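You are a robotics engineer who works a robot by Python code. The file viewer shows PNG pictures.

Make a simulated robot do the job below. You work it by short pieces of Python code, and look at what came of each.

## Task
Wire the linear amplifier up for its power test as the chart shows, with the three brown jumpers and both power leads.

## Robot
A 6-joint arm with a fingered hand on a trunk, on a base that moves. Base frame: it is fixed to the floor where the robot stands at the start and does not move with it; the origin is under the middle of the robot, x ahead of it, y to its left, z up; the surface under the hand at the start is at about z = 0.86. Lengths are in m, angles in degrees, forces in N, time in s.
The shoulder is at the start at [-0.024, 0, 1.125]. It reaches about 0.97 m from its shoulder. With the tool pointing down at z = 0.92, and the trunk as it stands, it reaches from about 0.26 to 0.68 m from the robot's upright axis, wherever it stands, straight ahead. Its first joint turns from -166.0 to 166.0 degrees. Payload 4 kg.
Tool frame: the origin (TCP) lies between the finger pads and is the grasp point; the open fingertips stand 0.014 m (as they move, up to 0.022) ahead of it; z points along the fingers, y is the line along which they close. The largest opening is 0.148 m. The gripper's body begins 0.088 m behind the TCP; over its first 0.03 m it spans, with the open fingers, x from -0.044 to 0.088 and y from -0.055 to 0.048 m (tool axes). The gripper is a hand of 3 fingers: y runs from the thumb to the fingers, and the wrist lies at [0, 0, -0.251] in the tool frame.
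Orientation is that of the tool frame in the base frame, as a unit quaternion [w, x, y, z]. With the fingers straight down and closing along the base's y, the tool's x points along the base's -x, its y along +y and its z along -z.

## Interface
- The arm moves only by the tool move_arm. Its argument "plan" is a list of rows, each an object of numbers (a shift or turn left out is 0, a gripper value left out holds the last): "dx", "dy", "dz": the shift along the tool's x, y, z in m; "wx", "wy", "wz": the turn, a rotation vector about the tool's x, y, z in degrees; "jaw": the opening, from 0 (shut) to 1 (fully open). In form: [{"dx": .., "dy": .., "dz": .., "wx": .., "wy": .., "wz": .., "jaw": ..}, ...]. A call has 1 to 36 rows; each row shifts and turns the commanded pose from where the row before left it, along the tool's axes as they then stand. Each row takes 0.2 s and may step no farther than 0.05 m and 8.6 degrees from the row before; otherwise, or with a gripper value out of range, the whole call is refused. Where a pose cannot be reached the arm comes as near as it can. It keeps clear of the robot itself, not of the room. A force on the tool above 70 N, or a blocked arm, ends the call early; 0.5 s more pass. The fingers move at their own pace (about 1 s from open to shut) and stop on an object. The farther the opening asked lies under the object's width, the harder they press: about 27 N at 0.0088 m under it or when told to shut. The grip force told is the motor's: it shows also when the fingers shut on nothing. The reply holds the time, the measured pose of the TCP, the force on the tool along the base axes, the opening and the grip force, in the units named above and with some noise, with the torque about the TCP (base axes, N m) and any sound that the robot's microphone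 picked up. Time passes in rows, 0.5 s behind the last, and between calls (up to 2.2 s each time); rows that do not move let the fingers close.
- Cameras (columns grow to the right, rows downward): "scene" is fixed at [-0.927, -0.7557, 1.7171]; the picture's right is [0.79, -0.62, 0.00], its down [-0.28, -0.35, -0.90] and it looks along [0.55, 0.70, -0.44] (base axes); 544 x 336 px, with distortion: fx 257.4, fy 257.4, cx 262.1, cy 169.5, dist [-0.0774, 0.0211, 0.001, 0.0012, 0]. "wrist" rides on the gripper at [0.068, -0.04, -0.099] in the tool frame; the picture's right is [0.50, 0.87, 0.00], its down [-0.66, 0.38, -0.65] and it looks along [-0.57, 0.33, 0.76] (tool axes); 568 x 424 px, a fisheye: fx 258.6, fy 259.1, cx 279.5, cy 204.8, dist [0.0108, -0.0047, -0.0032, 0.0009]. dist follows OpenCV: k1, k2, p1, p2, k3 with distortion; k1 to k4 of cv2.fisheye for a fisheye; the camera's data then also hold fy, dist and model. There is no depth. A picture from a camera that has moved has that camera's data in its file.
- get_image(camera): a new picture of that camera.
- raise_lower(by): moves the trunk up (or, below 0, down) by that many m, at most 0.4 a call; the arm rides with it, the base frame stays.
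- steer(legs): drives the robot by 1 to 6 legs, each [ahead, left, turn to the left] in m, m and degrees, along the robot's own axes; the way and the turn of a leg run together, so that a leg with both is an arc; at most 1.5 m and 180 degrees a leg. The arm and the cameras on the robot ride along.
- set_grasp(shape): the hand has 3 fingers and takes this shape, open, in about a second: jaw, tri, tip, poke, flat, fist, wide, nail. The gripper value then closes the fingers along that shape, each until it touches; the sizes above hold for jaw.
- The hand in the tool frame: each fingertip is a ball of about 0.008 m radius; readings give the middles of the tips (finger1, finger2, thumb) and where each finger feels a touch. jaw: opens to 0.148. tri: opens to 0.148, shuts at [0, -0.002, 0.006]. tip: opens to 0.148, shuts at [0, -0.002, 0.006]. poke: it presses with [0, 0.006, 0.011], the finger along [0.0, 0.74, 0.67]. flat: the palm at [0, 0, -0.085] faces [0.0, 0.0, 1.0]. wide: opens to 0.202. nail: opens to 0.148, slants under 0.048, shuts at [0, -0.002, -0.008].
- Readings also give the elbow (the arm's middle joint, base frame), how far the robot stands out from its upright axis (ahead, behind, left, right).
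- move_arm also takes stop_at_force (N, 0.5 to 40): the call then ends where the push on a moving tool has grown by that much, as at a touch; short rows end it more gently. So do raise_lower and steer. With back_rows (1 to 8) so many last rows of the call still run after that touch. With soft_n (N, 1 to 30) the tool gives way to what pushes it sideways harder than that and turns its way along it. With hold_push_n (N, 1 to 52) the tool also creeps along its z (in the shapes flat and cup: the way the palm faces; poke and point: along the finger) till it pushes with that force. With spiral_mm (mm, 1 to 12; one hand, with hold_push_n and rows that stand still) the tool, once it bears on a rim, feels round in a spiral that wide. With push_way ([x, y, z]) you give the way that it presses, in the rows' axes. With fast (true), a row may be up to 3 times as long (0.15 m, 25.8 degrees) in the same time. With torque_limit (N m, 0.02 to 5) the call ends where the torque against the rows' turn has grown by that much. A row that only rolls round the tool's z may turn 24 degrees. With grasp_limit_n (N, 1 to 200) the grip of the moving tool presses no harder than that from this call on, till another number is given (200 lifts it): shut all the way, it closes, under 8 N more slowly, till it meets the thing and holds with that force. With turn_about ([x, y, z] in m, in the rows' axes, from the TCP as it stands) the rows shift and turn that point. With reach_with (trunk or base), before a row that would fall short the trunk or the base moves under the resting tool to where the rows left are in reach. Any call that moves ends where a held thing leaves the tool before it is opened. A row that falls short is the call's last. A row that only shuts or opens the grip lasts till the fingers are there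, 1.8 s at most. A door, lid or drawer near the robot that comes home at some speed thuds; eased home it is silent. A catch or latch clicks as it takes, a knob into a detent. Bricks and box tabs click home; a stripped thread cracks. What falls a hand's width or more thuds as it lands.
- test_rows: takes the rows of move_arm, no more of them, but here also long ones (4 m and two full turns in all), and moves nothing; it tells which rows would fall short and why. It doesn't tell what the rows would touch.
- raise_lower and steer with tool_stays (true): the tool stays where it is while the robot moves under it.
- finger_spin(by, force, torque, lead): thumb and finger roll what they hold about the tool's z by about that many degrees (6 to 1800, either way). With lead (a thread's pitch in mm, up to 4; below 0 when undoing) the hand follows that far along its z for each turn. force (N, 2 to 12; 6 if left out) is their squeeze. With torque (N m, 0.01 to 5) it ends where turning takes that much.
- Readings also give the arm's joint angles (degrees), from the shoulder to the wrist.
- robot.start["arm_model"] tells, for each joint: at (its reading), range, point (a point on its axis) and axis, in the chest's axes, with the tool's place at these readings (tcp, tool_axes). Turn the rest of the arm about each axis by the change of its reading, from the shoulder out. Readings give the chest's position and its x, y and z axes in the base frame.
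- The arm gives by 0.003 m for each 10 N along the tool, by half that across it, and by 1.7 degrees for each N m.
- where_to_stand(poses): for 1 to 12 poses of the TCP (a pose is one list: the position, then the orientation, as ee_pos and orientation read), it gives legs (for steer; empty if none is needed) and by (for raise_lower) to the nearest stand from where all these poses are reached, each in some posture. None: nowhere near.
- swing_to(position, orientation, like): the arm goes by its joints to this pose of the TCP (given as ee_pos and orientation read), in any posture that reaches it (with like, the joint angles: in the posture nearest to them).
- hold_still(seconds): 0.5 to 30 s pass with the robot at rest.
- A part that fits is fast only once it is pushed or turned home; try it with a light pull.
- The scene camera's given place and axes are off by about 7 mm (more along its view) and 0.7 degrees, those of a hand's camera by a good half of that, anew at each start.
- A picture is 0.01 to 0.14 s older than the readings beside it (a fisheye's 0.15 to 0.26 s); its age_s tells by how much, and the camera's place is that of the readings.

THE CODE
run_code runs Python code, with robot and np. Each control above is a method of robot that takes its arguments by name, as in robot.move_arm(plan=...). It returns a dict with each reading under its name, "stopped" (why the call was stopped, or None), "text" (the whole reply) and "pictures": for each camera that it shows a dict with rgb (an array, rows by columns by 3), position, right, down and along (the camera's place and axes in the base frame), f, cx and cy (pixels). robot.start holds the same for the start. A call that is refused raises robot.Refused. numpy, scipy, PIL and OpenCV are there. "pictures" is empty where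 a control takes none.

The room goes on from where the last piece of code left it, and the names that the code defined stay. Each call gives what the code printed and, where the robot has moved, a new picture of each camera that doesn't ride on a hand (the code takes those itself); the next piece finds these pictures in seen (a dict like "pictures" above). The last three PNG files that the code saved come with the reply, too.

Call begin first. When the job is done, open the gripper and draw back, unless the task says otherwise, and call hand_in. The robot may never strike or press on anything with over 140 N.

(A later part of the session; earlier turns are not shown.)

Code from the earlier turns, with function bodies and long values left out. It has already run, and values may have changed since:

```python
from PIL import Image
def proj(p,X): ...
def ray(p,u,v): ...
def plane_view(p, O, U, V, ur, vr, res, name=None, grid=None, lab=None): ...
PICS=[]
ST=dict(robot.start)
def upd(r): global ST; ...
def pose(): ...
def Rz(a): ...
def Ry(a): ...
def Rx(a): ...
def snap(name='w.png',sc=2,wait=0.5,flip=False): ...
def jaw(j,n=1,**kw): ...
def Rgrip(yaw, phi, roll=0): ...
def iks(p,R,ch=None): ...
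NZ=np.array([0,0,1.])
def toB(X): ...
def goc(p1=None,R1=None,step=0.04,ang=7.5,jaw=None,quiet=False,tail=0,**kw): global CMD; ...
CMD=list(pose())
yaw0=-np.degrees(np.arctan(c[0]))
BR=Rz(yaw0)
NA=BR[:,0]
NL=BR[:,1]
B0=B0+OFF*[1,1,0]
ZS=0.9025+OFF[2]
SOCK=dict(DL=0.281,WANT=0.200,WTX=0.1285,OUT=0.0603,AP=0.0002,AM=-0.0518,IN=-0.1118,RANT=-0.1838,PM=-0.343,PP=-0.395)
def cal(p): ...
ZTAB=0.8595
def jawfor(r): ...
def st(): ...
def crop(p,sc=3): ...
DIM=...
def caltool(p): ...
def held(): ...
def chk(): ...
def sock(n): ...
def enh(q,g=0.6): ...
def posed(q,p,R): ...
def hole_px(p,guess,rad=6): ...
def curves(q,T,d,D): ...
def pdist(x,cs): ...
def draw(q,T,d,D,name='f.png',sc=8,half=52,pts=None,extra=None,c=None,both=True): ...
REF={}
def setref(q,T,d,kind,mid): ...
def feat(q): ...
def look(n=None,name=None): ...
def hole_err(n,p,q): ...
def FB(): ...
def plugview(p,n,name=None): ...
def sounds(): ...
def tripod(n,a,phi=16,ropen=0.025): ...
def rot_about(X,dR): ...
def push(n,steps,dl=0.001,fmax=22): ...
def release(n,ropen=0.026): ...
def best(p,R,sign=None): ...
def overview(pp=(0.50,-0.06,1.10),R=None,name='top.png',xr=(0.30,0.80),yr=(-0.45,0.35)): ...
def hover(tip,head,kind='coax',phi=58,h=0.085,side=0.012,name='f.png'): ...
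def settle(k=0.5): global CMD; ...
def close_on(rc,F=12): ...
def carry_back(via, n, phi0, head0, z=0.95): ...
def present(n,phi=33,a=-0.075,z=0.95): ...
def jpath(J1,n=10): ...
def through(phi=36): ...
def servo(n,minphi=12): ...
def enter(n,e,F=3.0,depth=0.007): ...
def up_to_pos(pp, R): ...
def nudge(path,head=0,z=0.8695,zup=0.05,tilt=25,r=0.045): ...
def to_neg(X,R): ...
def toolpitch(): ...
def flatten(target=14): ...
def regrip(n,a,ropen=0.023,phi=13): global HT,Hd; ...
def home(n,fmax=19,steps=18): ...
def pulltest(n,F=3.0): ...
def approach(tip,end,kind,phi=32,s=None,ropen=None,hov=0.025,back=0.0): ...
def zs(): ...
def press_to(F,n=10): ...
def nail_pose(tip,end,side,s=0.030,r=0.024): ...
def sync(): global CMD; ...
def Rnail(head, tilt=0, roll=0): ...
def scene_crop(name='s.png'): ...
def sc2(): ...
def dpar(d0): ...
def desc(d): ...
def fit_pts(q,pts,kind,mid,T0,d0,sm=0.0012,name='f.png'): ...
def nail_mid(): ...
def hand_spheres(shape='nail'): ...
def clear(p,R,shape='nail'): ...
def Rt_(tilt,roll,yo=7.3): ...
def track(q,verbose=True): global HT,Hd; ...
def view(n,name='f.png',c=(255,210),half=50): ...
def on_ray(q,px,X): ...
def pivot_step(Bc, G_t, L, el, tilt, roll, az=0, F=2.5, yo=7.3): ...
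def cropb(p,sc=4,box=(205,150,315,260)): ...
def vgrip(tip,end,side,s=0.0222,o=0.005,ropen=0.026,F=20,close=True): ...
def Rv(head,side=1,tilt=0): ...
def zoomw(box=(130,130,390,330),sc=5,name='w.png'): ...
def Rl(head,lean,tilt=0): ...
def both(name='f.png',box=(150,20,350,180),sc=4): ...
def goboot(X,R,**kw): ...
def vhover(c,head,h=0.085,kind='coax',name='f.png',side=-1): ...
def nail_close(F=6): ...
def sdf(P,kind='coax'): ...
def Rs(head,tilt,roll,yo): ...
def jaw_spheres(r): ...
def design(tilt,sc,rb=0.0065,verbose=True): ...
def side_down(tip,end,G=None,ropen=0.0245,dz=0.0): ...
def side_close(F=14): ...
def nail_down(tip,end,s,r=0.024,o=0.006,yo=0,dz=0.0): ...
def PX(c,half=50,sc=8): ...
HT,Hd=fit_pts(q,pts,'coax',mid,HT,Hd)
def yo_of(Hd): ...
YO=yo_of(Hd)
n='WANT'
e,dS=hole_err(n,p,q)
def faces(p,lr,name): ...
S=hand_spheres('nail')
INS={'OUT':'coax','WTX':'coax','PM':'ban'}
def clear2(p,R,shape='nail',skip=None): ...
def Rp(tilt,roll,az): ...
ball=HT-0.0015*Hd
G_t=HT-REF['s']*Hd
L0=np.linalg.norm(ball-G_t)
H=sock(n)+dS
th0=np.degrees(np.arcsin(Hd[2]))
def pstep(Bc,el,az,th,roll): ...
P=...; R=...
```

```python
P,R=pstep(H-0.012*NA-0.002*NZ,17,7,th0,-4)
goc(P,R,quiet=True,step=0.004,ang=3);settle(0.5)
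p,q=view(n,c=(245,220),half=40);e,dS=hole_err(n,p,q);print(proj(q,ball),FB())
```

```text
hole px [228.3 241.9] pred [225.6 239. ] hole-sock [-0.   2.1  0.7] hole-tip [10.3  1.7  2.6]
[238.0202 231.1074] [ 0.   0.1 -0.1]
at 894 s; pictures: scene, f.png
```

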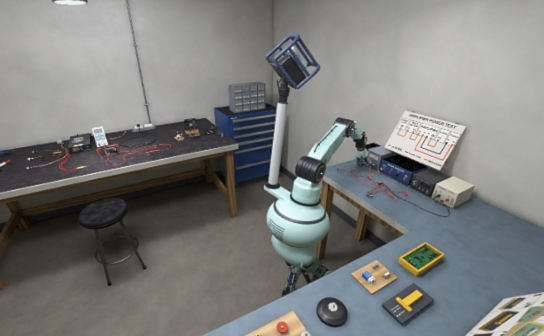

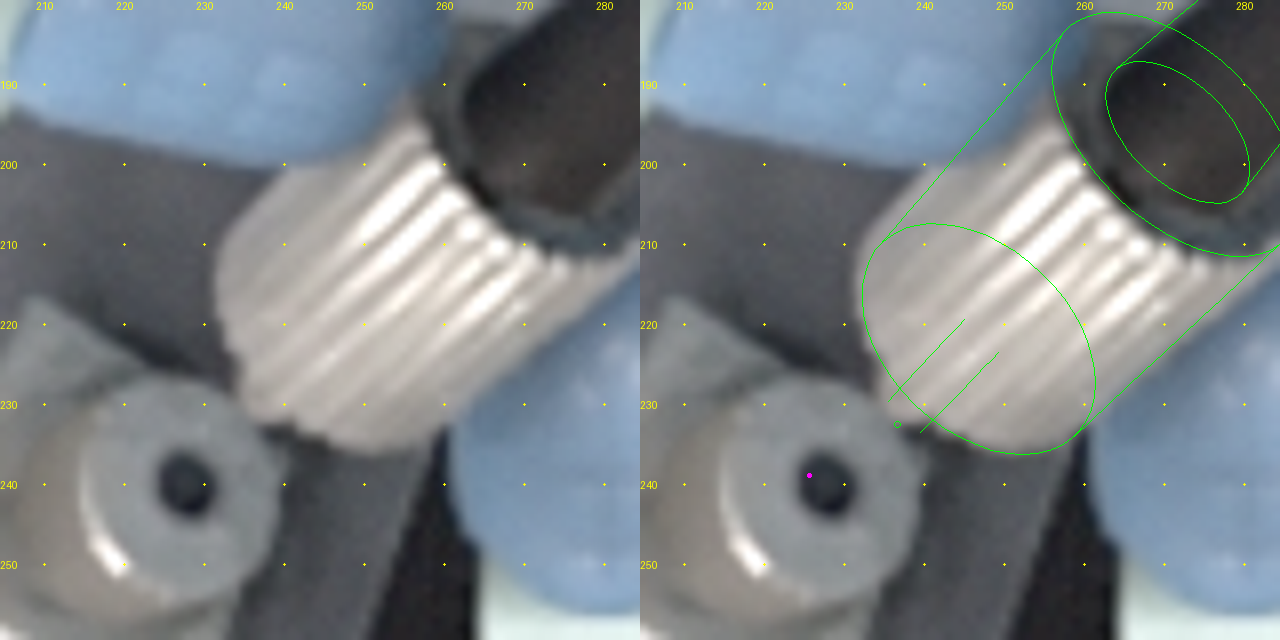

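```python
def hole_at(n,q,px):
    w=posed(q,*CMD);r=ray(w,*px);S=sock(n);return w['position']+r*((S-w['position'])@NA)/(r@NA)
H=hole_at(n,q,(227.9,240.3));print((H-sock(n))@BR*1000)
ball,rb_=on_ray(q,(237.3,229.4),ball);print(ball)
R=CMD[1];rw=R@rb_;print('ray in bench',rw@BR)
goc(H-0.005*rw-R@ball,quiet=True,step=0.003,tail=1)
p,q=view(n,c=(240,228),half=25)
```

```text
[-0.      1.5637 -0.0158]
[-0.0301 -0.0089 -0.0092]
ray in bench [ 0.8316  0.3523 -0.4294]
at 896 s; pictures: scene, f.png
```

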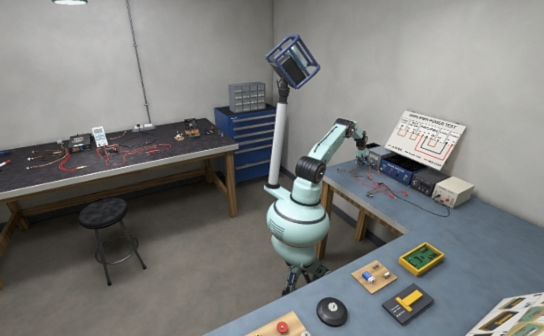

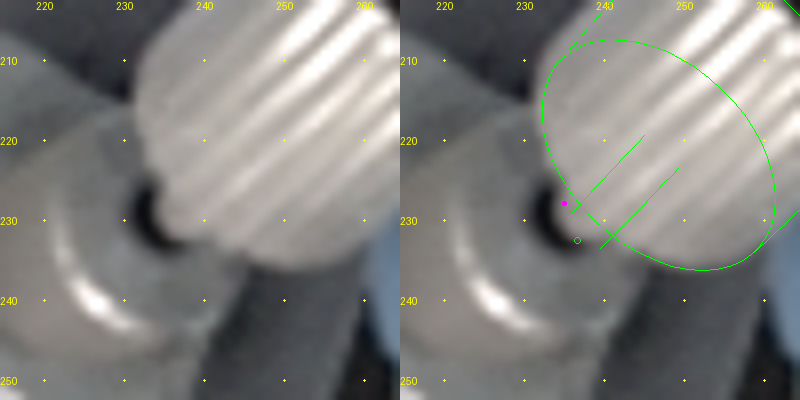

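```python
H=hole_at(n,q,(235.0,229.3));print((H-sock(n))@BR*1000)
goc(H-0.004*rw-R@ball,quiet=True,step=0.003,tail=1)
def cropc(p,c=(240,228),half=25,sc=8): return np.array(Image.fromarray(enh(p)['rgb']).crop((c[0]-half,c[1]-half,c[0]+half,c[1]+half)).resize((2*half*sc,)*2,Image.BICUBIC))
ims=[cropc(snap(None))]
r=goc(H+0.0005*rw-R@ball,quiet=True,step=0.0007,stop_at_force=2.0);ims.append(cropc(snap(None)));print(FB(),(CMD[0]+R@ball-H)@BR*1000)
if not r['stopped']:
    r=goc(CMD[0]+0.003*(NA+R@Hd)/2,quiet=True,step=0.0005,stop_at_force=2.0);ims.append(cropc(snap(None)));print(FB(),(CMD[0]+R@ball-H)@BR*1000)
Image.fromarray(np.hstack(ims)).save('f.png');st();print(clear2(*pose(),skip=n))
```

```text
[-0.      0.2749  0.6878]
[-0.1  0.4 -0.5] [ 0.4158  0.1762 -0.2147]
[ 0.1  0.1 -0.2] [3.3396 0.3525 0.223 ]
w 0.0 gf 10.9 r,z [5.5 6.9 6.1] [-4.6 -5.4 -5.2] F [0.15, 0.05, -0.15] touch None pos [0.7239, 0.1148, 0.8838]  
{'panel': 5.9, 'table': 14.1}
at 901 s; pictures: scene, f.png
```

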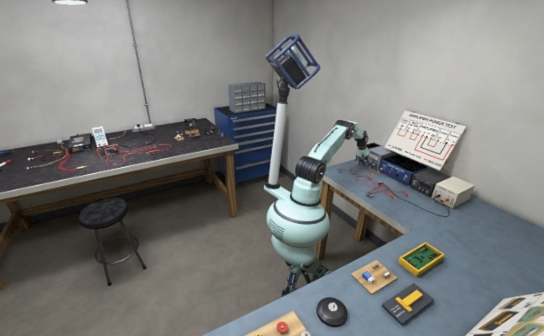

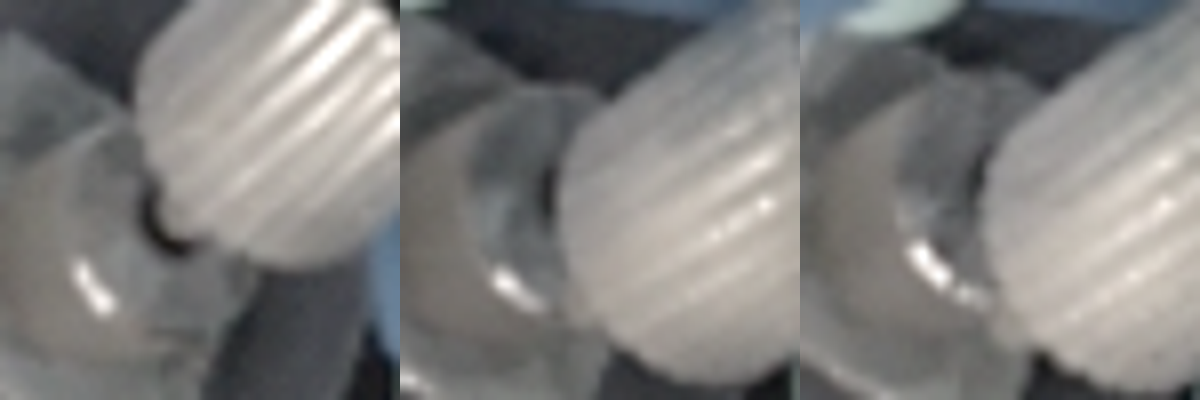

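```python
p=zoomw((170,110,400,300),5);st()
```

```text
w 0.0 gf 10.7 r,z [5.5 6.9 6.1] [-4.6 -5.4 -5.2] F [0.18, -0.15, -0.32] touch None pos [0.7239, 0.1148, 0.8838]
at 902 s; pictures: scene, w.png
```

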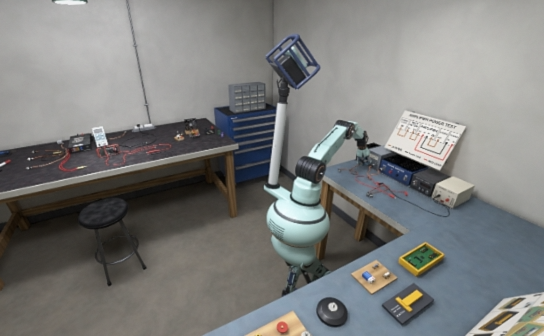

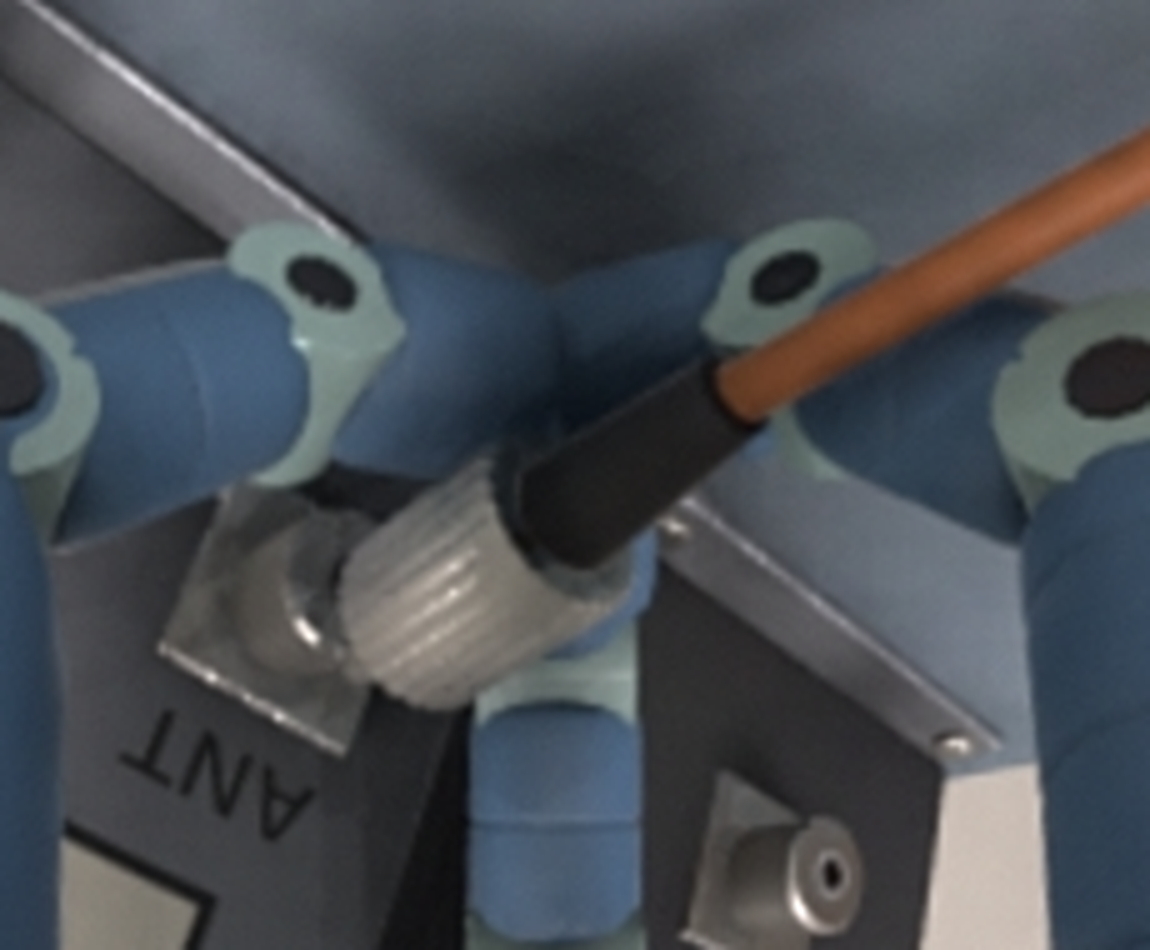

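```python
goc(CMD[0]-0.03*NA,quiet=True,step=0.004)
goc([0.665,0.125,0.885],Rnail(2),quiet=True,step=0.004,ang=2)
a=crop(snap(None))
goc([0.645,0.128,0.868],quiet=True,step=0.004)
goc(CMD[0]+[0,0,-0.012],quiet=True,step=0.001,stop_at_force=2);goc(CMD[0]+[0,0,0.002],quiet=True)
for r_ in (0.012,0.016,0.020,0.025): jaw(jawfor(r_),2)
b=crop(snap(None))
jaw(jawfor(0.032),2);goc(CMD[0]+[0,0,0.04],quiet=True,step=0.008)
Image.fromarray(np.hstack([a,b])).save('f0.png')
p=vhover((0.64,0.135),-15)
```

```text
t 905.7 pos [0.6769, 0.1244, 0.8853] F [0.3, 0.1, 0.2] w 0.0 gf 10.7 J [-11.3, 57.1, 0.0, 51.5, -5.8, 57.1, -78.2] stopped in row 9: the held thing left the tool; the commanded pose is 
   err mm [0. 0. 0.] deg [0. 0. 0.]
t 911.1 pos [0.6429, 0.1258, 0.8636] F [-0.2, -0.3, 0.5] w 0.0 gf 11.8 J [-12.1, 53.0, 0.0, 64.1, -6.7, 48.7, -76.1] stopped in row 8: the force on the tool changed by as much as was aske
   err mm [0. 0. 0.] deg [0. 0. 0.]
at 920 s; pictures: scene, f0.png, w.png, f.png
```

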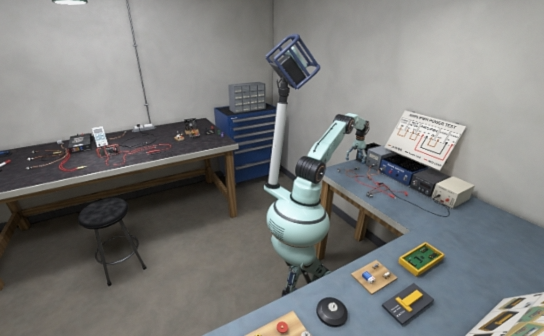

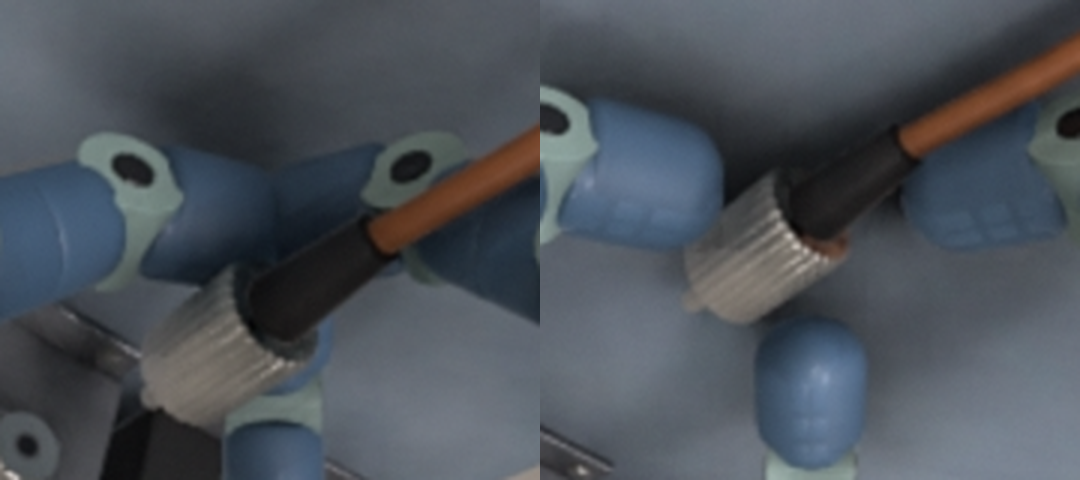

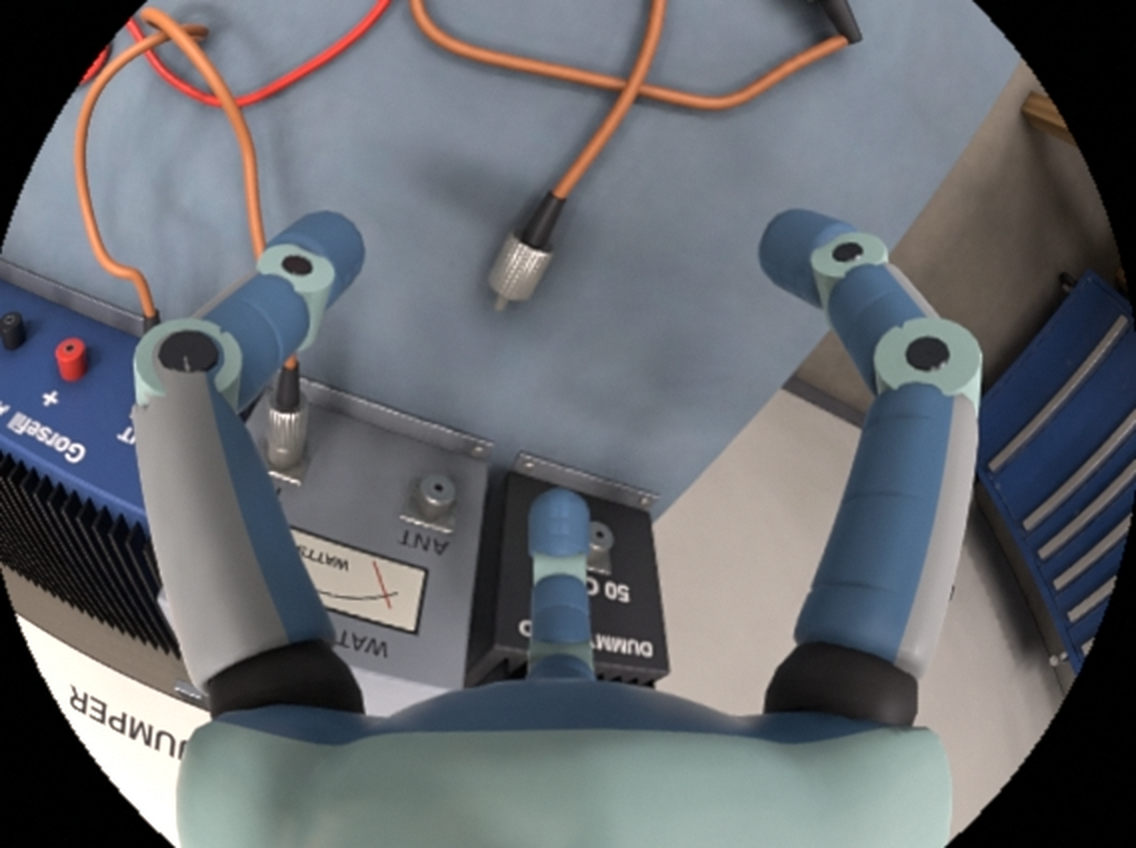

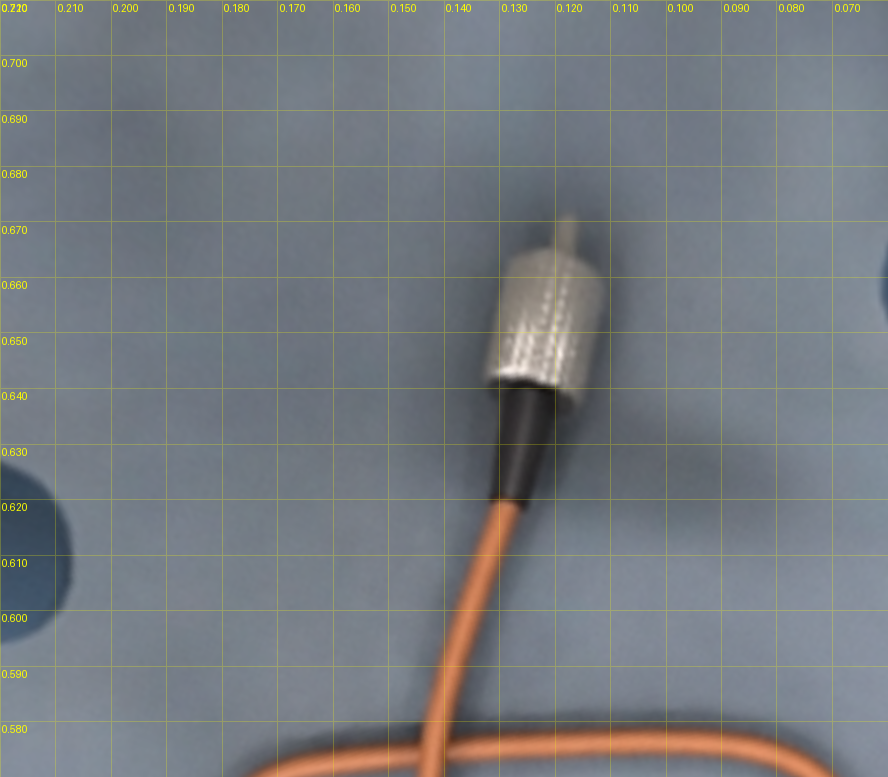

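```python
X,R,head=nail_down((0.6712,0.1175),(0.619,0.1283),0.034,r=0.0255,o=0.005,yo=10)
goc(CMD[0]+[0,0,0.0008],quiet=True)
a=crop(snap(None))
jaw(0.0,4,grasp_limit_n=7);st();b=crop(snap(None))
goc(CMD[0]+[0,0,0.012],quiet=True,step=0.004,tail=1);st();c=crop(snap(None))
upd(robot.hold_still(seconds=8));st();d_=crop(snap(None))
Image.fromarray(np.vstack([np.hstack([a,b]),np.hstack([c,d_])])).save('f.png')
```

```text
t 929.4 pos [0.6403, 0.1297, 0.8594] F [0.4, -0.7, 0.8] w 0.0347 gf 0.1 J [-11.2, 58.1, 0.0, 53.7, -1.9, 60.7, -76.2] stopped in row 27: the force on the tool changed by as much as was ask
   err mm [0. 0. 0.] deg [0. 0. 0.]
head -11.7 off mm [ 1.4  0.4 -0.1] tips z [0.8673 0.8674 0.8674]
w 0.0347 gf 0.1 r,z [25.4 24.2 24.5] [-8.  -8.  -7.9] F [0.4, -0.7, 0.8] touch [[0.0173, 0.0104, 0.0], None, None] pos [0.6403, 0.1297, 0.8594] stopped in row 27: the force on the tool changed by as much as was asked; the commanded pose now lies on the row's line, as far along as the tool got 
w 0.0161 gf 4.6 r,z [ 7.4 14.7 17.3] [-10.3 -10.1  -9.1] F [-0.33, 0.0, 0.63] touch [[0.0059, -0.0028, -0.011], [-0.0129, 0.0014, -0.01], [-0.0014, -0.013, -0.0101]] pos [0.6404, 0.1297, 0.8593]  
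w 0.0123 gf 5.8 r,z [ 5.5 13.9 18. ] [-8.9 -8.1 -8.3] F [0.1, -0.3, 0.1] touch [[0.0057, -0.0025, -0.0099], [-0.0114, 0.0006, -0.0102], [-0.0014, -0.0117, -0.0099]] pos [0.6413, 0.1285, 0.8743]  
w 0.0124 gf 4.8 r,z [ 6.4 13.9 16.9] [-9.1 -8.1 -9.2] F [0.1, 0.03, -0.3] touch [[0.0046, -0.0023, -0.0095], [-0.0127, 0.0002, -0.01], [-0.0011, -0.0113, -0.0101]] pos [0.6413, 0.1286, 0.874]
at 943 s; pictures: scene, f.png
```

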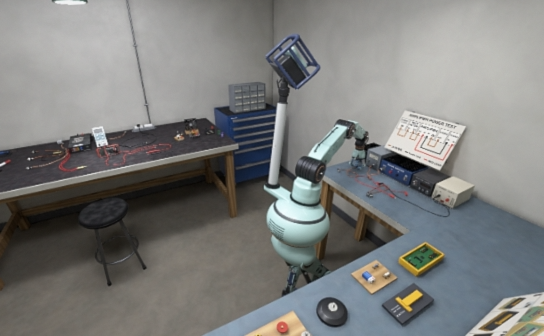

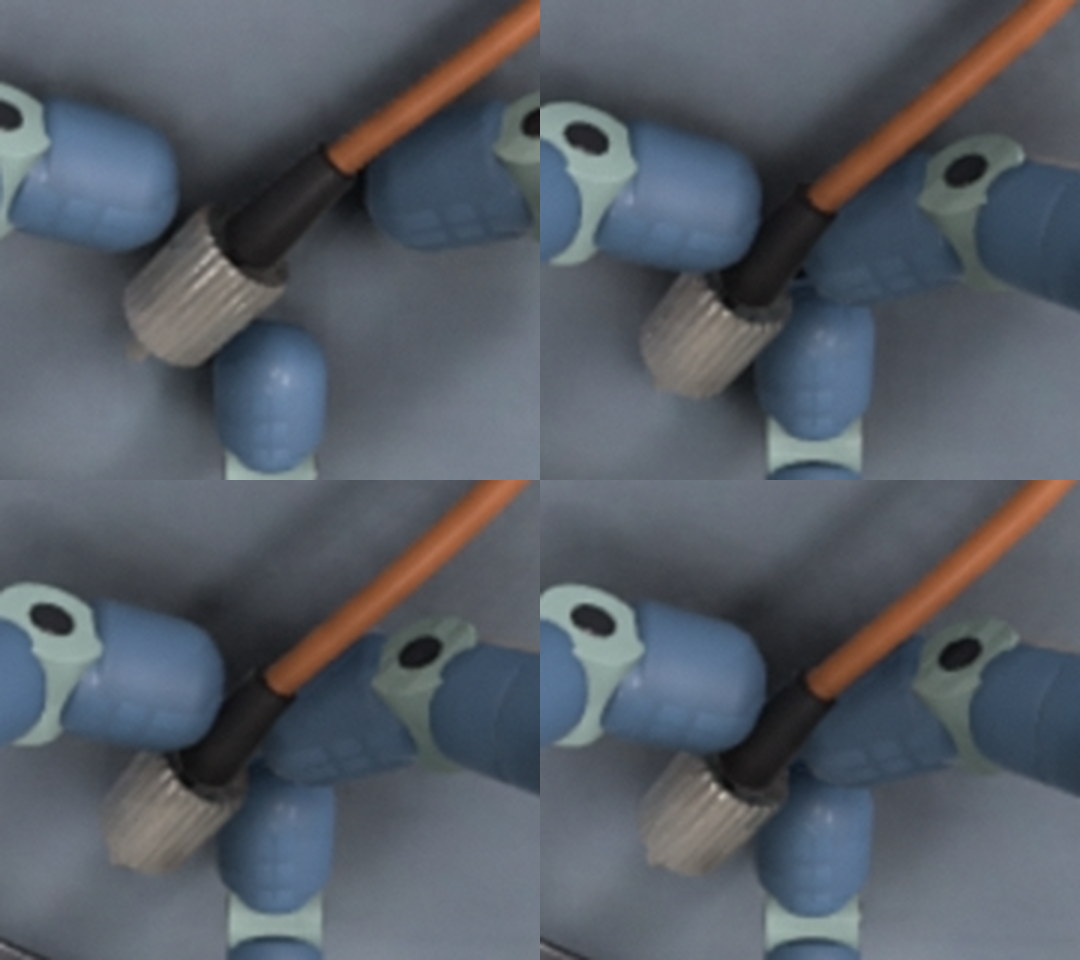

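```python
goc(CMD[0]+[0,0,0.018],quiet=True,step=0.005,tail=1);st()
p=snap(None);q=caltool(p);mid=nail_mid();print(mid)
Hd=np.array([-np.cos(np.radians(6)),-np.sin(np.radians(6)),0.05]);Hd/=np.linalg.norm(Hd);HT=np.array([0,-0.006,-0.009])+0.040*Hd
draw(enh(q),HT,Hd,DIM['coax'],'f.png',half=45,sc=9,c=(262,205));
```

```text
w 0.0125 gf 4.7 r,z [ 6.7 13.9 16.9] [-9.4 -8.1 -9.2] F [0.0, -0.8, 0.4] touch [[0.0052, -0.0018, -0.0095], [-0.0113, 0.0013, -0.0105], [-0.0009, -0.0117, -0.01]] pos [0.6392, 0.1299, 0.891]  
[-0.0017 -0.0066 -0.01  ]
at 944 s; pictures: scene, f.png
```

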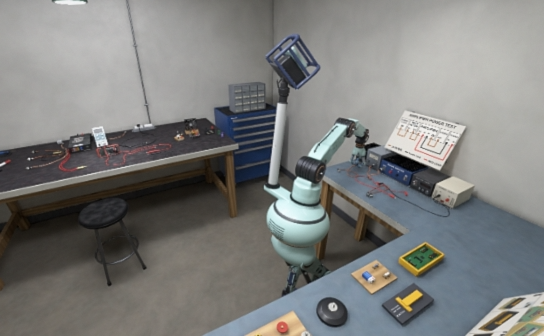

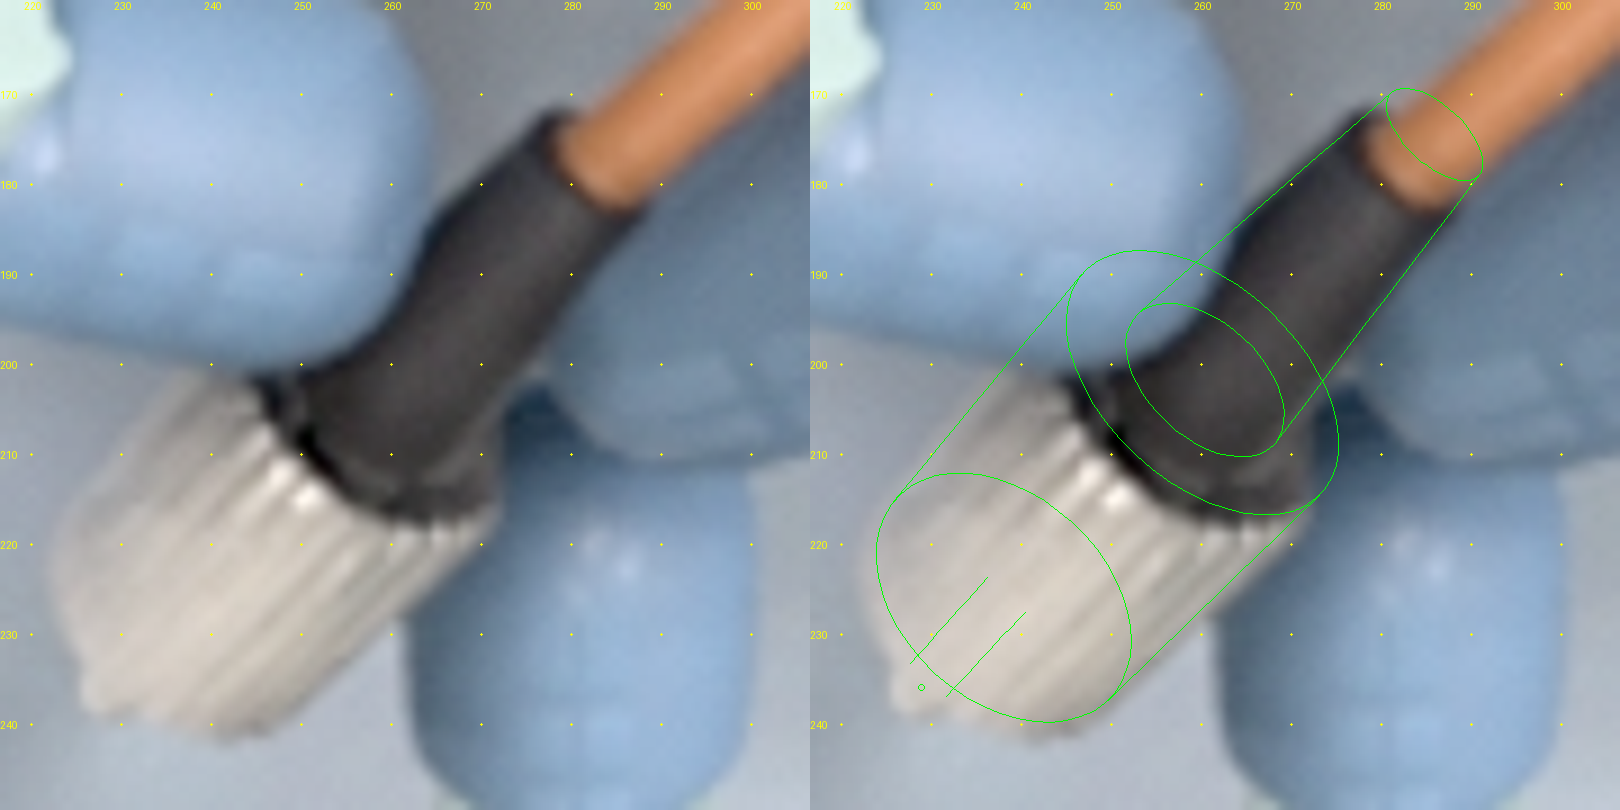

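```python
f_=PX((262,205),45,9)
pts=dict(tip=f_([(93,705)]),endc=f_([(595,163)]),boot=f_([(440,215),(520,135),(520,375),(625,232)]),rear=f_([(262,415),(320,485),(410,524),(495,500)]),front=f_([(47,570),(70,650),(230,742),(300,715)]),bar=f_([(170,388),(95,495),(400,620),(470,555)]))
HT,Hd=fit_pts(q,pts,'coax',mid,HT,Hd)
setref(q,HT,Hd,'coax',mid);YO=yo_of(Hd);th0=np.degrees(np.arcsin(Hd[2]))
ball=HT-0.0015*Hd;G_t=HT-REF['s']*Hd;L0=np.linalg.norm(ball-G_t)
for el,az,th,ro,adv in [(0,0,th0,-3,0.001),(5,3,th0,-3,0.001),(8,4,th0,-3,0.002),(4,2,10,-3,0.003),(0,0,16,0,0.005),(0,0,20,0,0.0095),(0,0,25,0,0.0095)]:
    P,R=pstep(H+adv*NA,el,az,th,ro);print(el,az,round(th),ro,adv,clear2(P,R,skip=n),iks(P,R)[0][0])
```

```text
tip [-41.  -10.6  -8.2] d [-0.994 -0.104  0.037] theta(from tip plane) 2.1 azim -174.0 pinch s=39.5 off [-0.  -0.  -0.3] res [ 1.2  0.4  1.6 -1.7 -0.4 -1.5  0.9  0.6  0.6  0.4  1.4  1.  -0.3  0.   0.4 -1.6 -0.8  0.7  1.6  2.1 -0.  -0.  -0.3]
Traceback (most recent call last):
  File "code156", line 8, in <module>
    P,R=pstep(H+adv*NA,el,az,th,ro);print(el,az,round(th),ro,adv,clear2(P,R,skip=n),iks(P,R)[0][0])
                                                                                    ~~~~~~~~^^^
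IndexError: list index out of range
at 944 s; pictures: f.png
```

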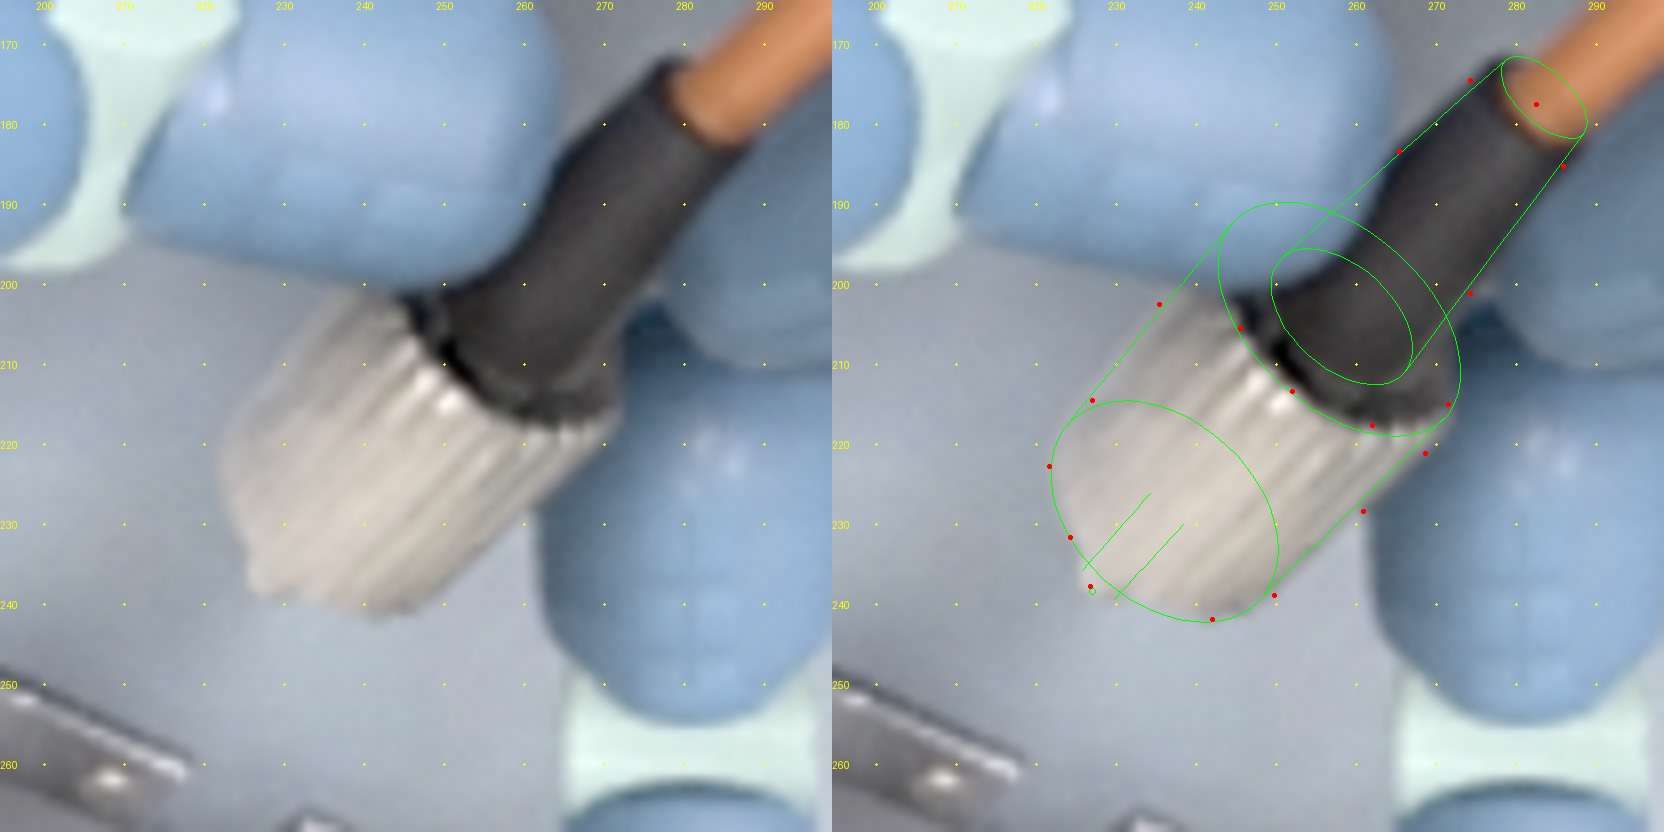

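```python
for el,az,th,ro,adv in [(8,4,th0,-3,0.002),(10,4,th0,-3,0.002),(6,2,8,-3,0.003),(2,1,14,-2,0.004),(0,0,18,0,0.005),(0,0,22,0,0.0095),(0,0,26,0,0.0095)]:
    P,R=pstep(H+adv*NA,el,az,th,ro);print(el,az,round(th),ro,adv,clear2(P,R,skip=n),iks(P,R)[:1])
P,R=pstep(H-0.012*NA-0.002*NZ,10,4,th0,-3)
goc(P-0.03*NA,R,quiet=True,step=0.008,ang=3);chk()
goc(P,R,quiet=True,step=0.006);settle(0.5);st()
p,q=view(n,c=(240,225),half=40);print(proj(q,ball),FB())
```

```text
8 4 2 -3 0.002 {'panel': 3.8, 'table': 21.6} [(array([-11.,  64.,   0.,  38.,  -8.,  62., -75.]), 36.0)]
10 4 2 -3 0.002 {'panel': 4.7, 'table': 19.4} [(array([-11.,  61.,   0.,  43.,  -9.,  58., -74.]), 41.0)]
6 2 8 -3 0.003 {'panel': 4.0, 'table': 21.1} [(array([-12.,  60.,   0.,  46., -11.,  55., -71.]), 44.0)]
2 1 14 -2 0.004 {'panel': 3.9, 'table': 23.1} [(array([-12.,  58.,   0.,  50., -12.,  51., -69.]), 48.0)]
0 0 18 0 0.005 {'panel': 3.6, 'table': 24.2} [(array([-11.,  56.,   0.,  54., -11.,  46., -68.]), 52.0)]
0 0 22 0 0.0095 {'panel': 1.9, 'table': 22.4} [(array([-12.,  55.,   0.,  58., -15.,  40., -65.]), 56.0)]
0 0 26 0 0.0095 {'panel': 4.8, 'table': 20.6} [(array([-12.,  53.,   0.,  64., -20.,  33., -59.]), 62.0)]
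w 0.0125 gf 5.1 r,z [ 6.7 13.9 16.9] [-9.4 -8.1 -9.2] F [0.12, 0.06, -0.12] touch [[0.0048, -0.0021, -0.0103], [-0.0116, 0.0003, -0.01], [-0.0016, -0.0125, -0.0107]] pos [0.6975, 0.1197, 0.8832]  
[228.2333 237.1229] [ 0.2  0.  -0.4]
at 948 s; pictures: scene, f.png
```

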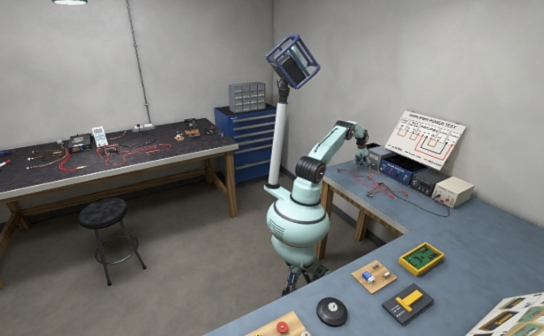

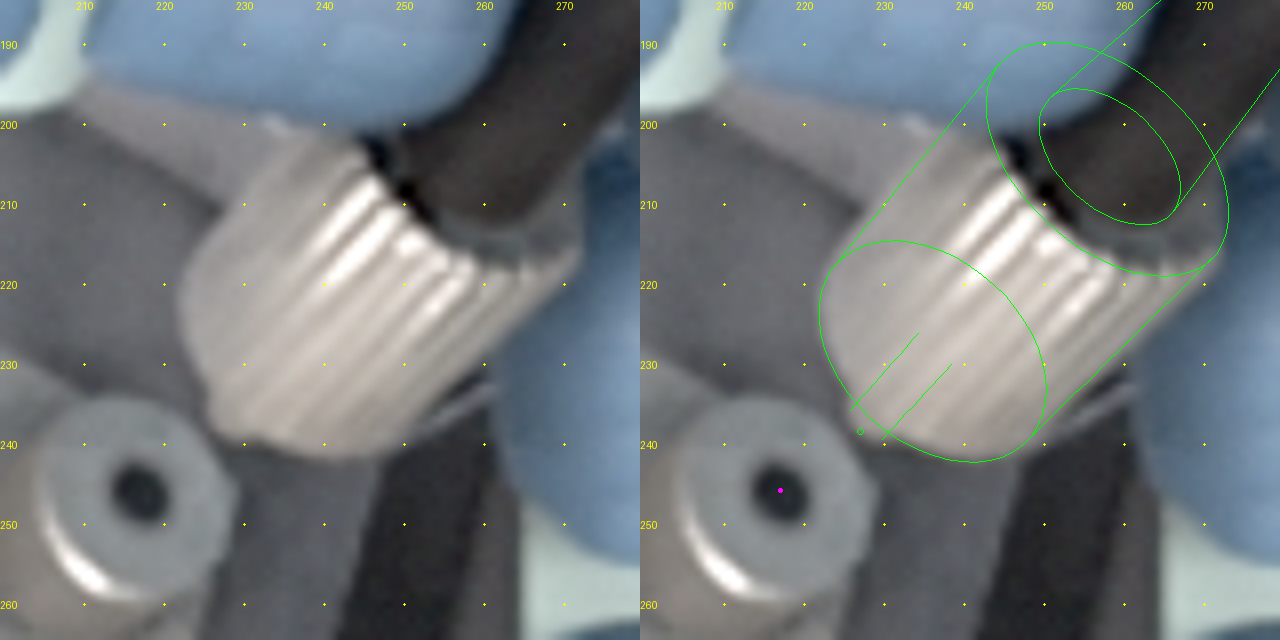

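```python
H=hole_at(n,q,(217.1,246.1));print((H-sock(n))@BR*1000)
ball,rb_=on_ray(q,(228.1,236.4),ball);R=CMD[1];rw=R@rb_;print(ball,rw@BR)
goc(H-0.005*rw-R@ball,quiet=True,step=0.003,tail=1)
p,q=view(n,c=(230,235),half=25);st()
```

```text
[-0.      0.0734  0.1551]
[-0.0393 -0.0107 -0.008 ] [ 0.8114  0.296  -0.504 ]
w 0.0125 gf 4.9 r,z [ 6.7 13.9 16.9] [-9.4 -8.1 -9.2] F [-0.16, 0.06, -0.13] touch [[0.0047, -0.0018, -0.0104], [-0.0117, 0.0004, -0.0102], [-0.0016, -0.0121, -0.0102]] pos [0.7047, 0.1174, 0.8889]
at 950 s; pictures: scene, f.png
```

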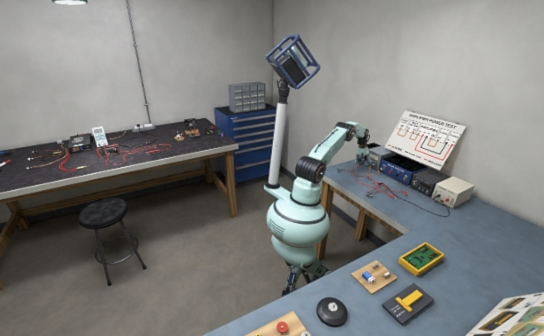

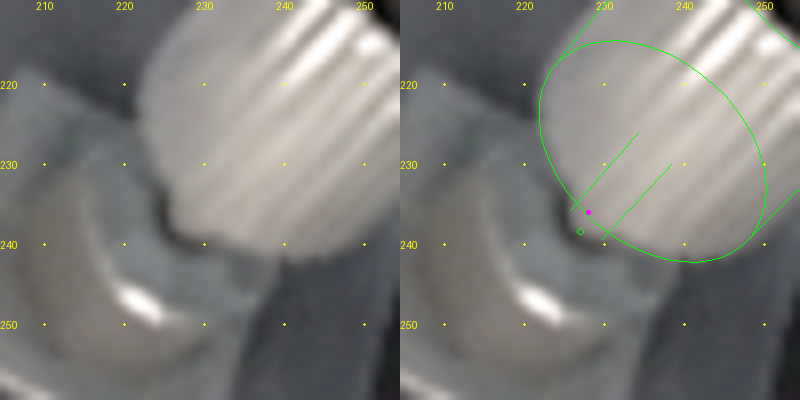

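```python
ims=[]
r=goc(H+0.0003*rw-R@ball,quiet=True,step=0.0007,stop_at_force=2.0);ims.append(cropc(snap(None),(235,225),35,6));print(FB(),(CMD[0]+R@ball-H)@BR*1000)
if not r['stopped']:
    r=goc(CMD[0]+0.003*NA,quiet=True,step=0.0005,stop_at_force=2.0);ims.append(cropc(snap(None),(235,225),35,6));print(FB(),(CMD[0]+R@ball-H)@BR*1000)
Image.fromarray(np.hstack(ims)).save('f.png');st();print(clear2(*pose(),skip=n))
```

```text
[-0.7 -0.3 -0.6] [ 0.2434  0.0888 -0.1512]
t 953.6 pos [0.7113, 0.1172, 0.8859] F [-0.9, 0.1, -1.2] w 0.0124 gf 6.7 J [-11.2, 61.4, 0.0, 43.2, -9.1, 57.6, -74.6] stopped in row 6: the force on the tool changed by as much as was aske
   err mm [0. 0. 0.] deg [0. 0. 0.]
[-0.9 -0.2 -0.5] [1.7358 0.2631 0.4125]
w 0.0128 gf 5.1 r,z [ 6.1 13.7 16.9] [-8.3 -8.5 -9.2] F [-0.96, -0.01, -0.47] touch [[0.0049, -0.0022, -0.0107], [-0.0112, 0.0011, -0.01], [-0.0014, -0.0124, -0.0091]] pos [0.7112, 0.1172, 0.8859]  
{'panel': 5.5, 'table': 19.8}
at 954 s; pictures: scene, f.png
```

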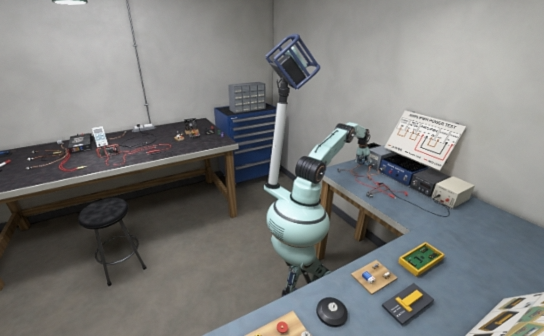

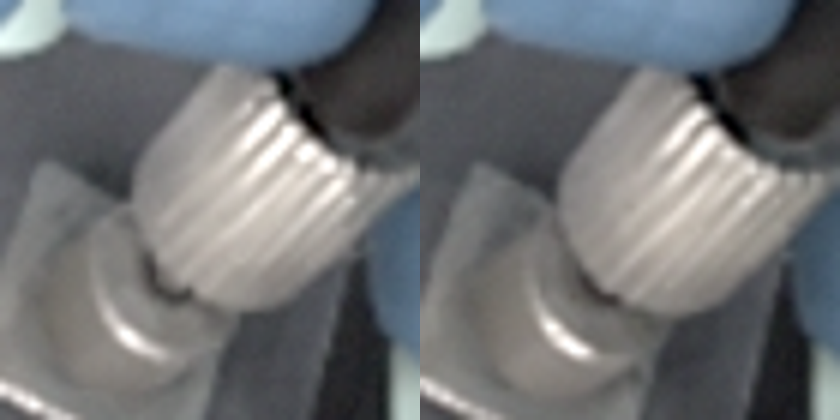

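```python
def run_steps(steps,fmax=8,c=(250,215),half=50,sc=4):
    ims=[]
    for el,az,th,ro,adv in steps:
        P,R=pstep(H+adv*NA,el,az,th,ro)
        goc(P,R,quiet=True,step=0.001,ang=1,tail=1);sd=sounds()
        p=snap(None);ims.append(cropc(p,c,half,sc));print((el,az,round(th),adv),FB(),'gf',ST['grip_force'],'w',ST['width'],sd+sounds(),clear2(*CMD,skip=n))
        if not held() or FB()[0]<-fmax: st();break
    Image.fromarray(np.hstack(ims[-4:])).save('f.png')
run_steps([(8,3,3,-3,0.0028),(6,2,5,-3,0.0038),(4,1,8,-3,0.0048)])
```

```text
(8, 3, 3, 0.0028) [-0.9 -0.  -0.3] gf 5.8 w 0.0128 [] {'panel': 3.1, 'table': 20.8}
(6, 2, 5, 0.0038) [-3.4 -0.2 -0.7] gf 6.8 w 0.0122 [] {'panel': 2.5, 'table': 22.0}
(4, 1, 8, 0.0048) [-4.2 -0.3 -1.2] gf 6.6 w 0.0121 [] {'panel': 1.6, 'table': 22.8}
at 958 s; pictures: scene, f.png
```

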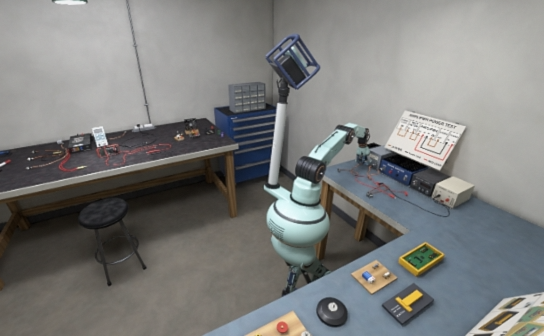

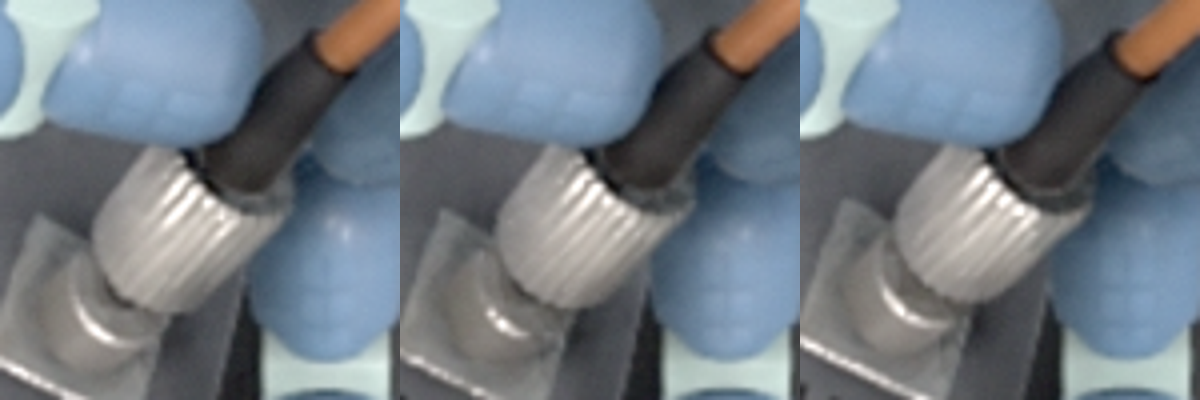

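```python
run_steps([(2,0.5,11.5,-2,0.0055),(0,0,15,-1,0.0065),(0,0,17.5,0,0.0075),(0,0,20,0,0.0085)])
```

```text
(2, 0.5, 12, 0.0055) [-2.9 -0.2 -0.4] gf 7.7 w 0.0119 [] {'panel': 1.7, 'table': 24.1}
(0, 0, 15, 0.0065) [-4.7  0.2 -0.4] gf 7.4 w 0.0119 [] {'panel': 1.3, 'table': 25.1}
(0, 0, 18, 0.0075) [-5.  -0.7 -0.6] gf 7.2 w 0.012 [] {'panel': 1.8, 'table': 24.2}
(0, 0, 20, 0.0085) [-8.2 -0.9 -1.2] gf 7.1 w 0.012 [] {'panel': 2.5, 'table': 23.2}
w 0.012 gf 7.1 r,z [ 4.6 13.2 16.9] [-10.6  -9.9 -10.5] F [-8.2, 0.6, -1.22] touch [[0.0033, -0.0026, -0.0125], [-0.0107, 0.0005, -0.0097], [-0.0039, -0.0127, -0.0095]] pos [0.7172, 0.1202, 0.8902]
at 964 s; pictures: scene, f.png
```

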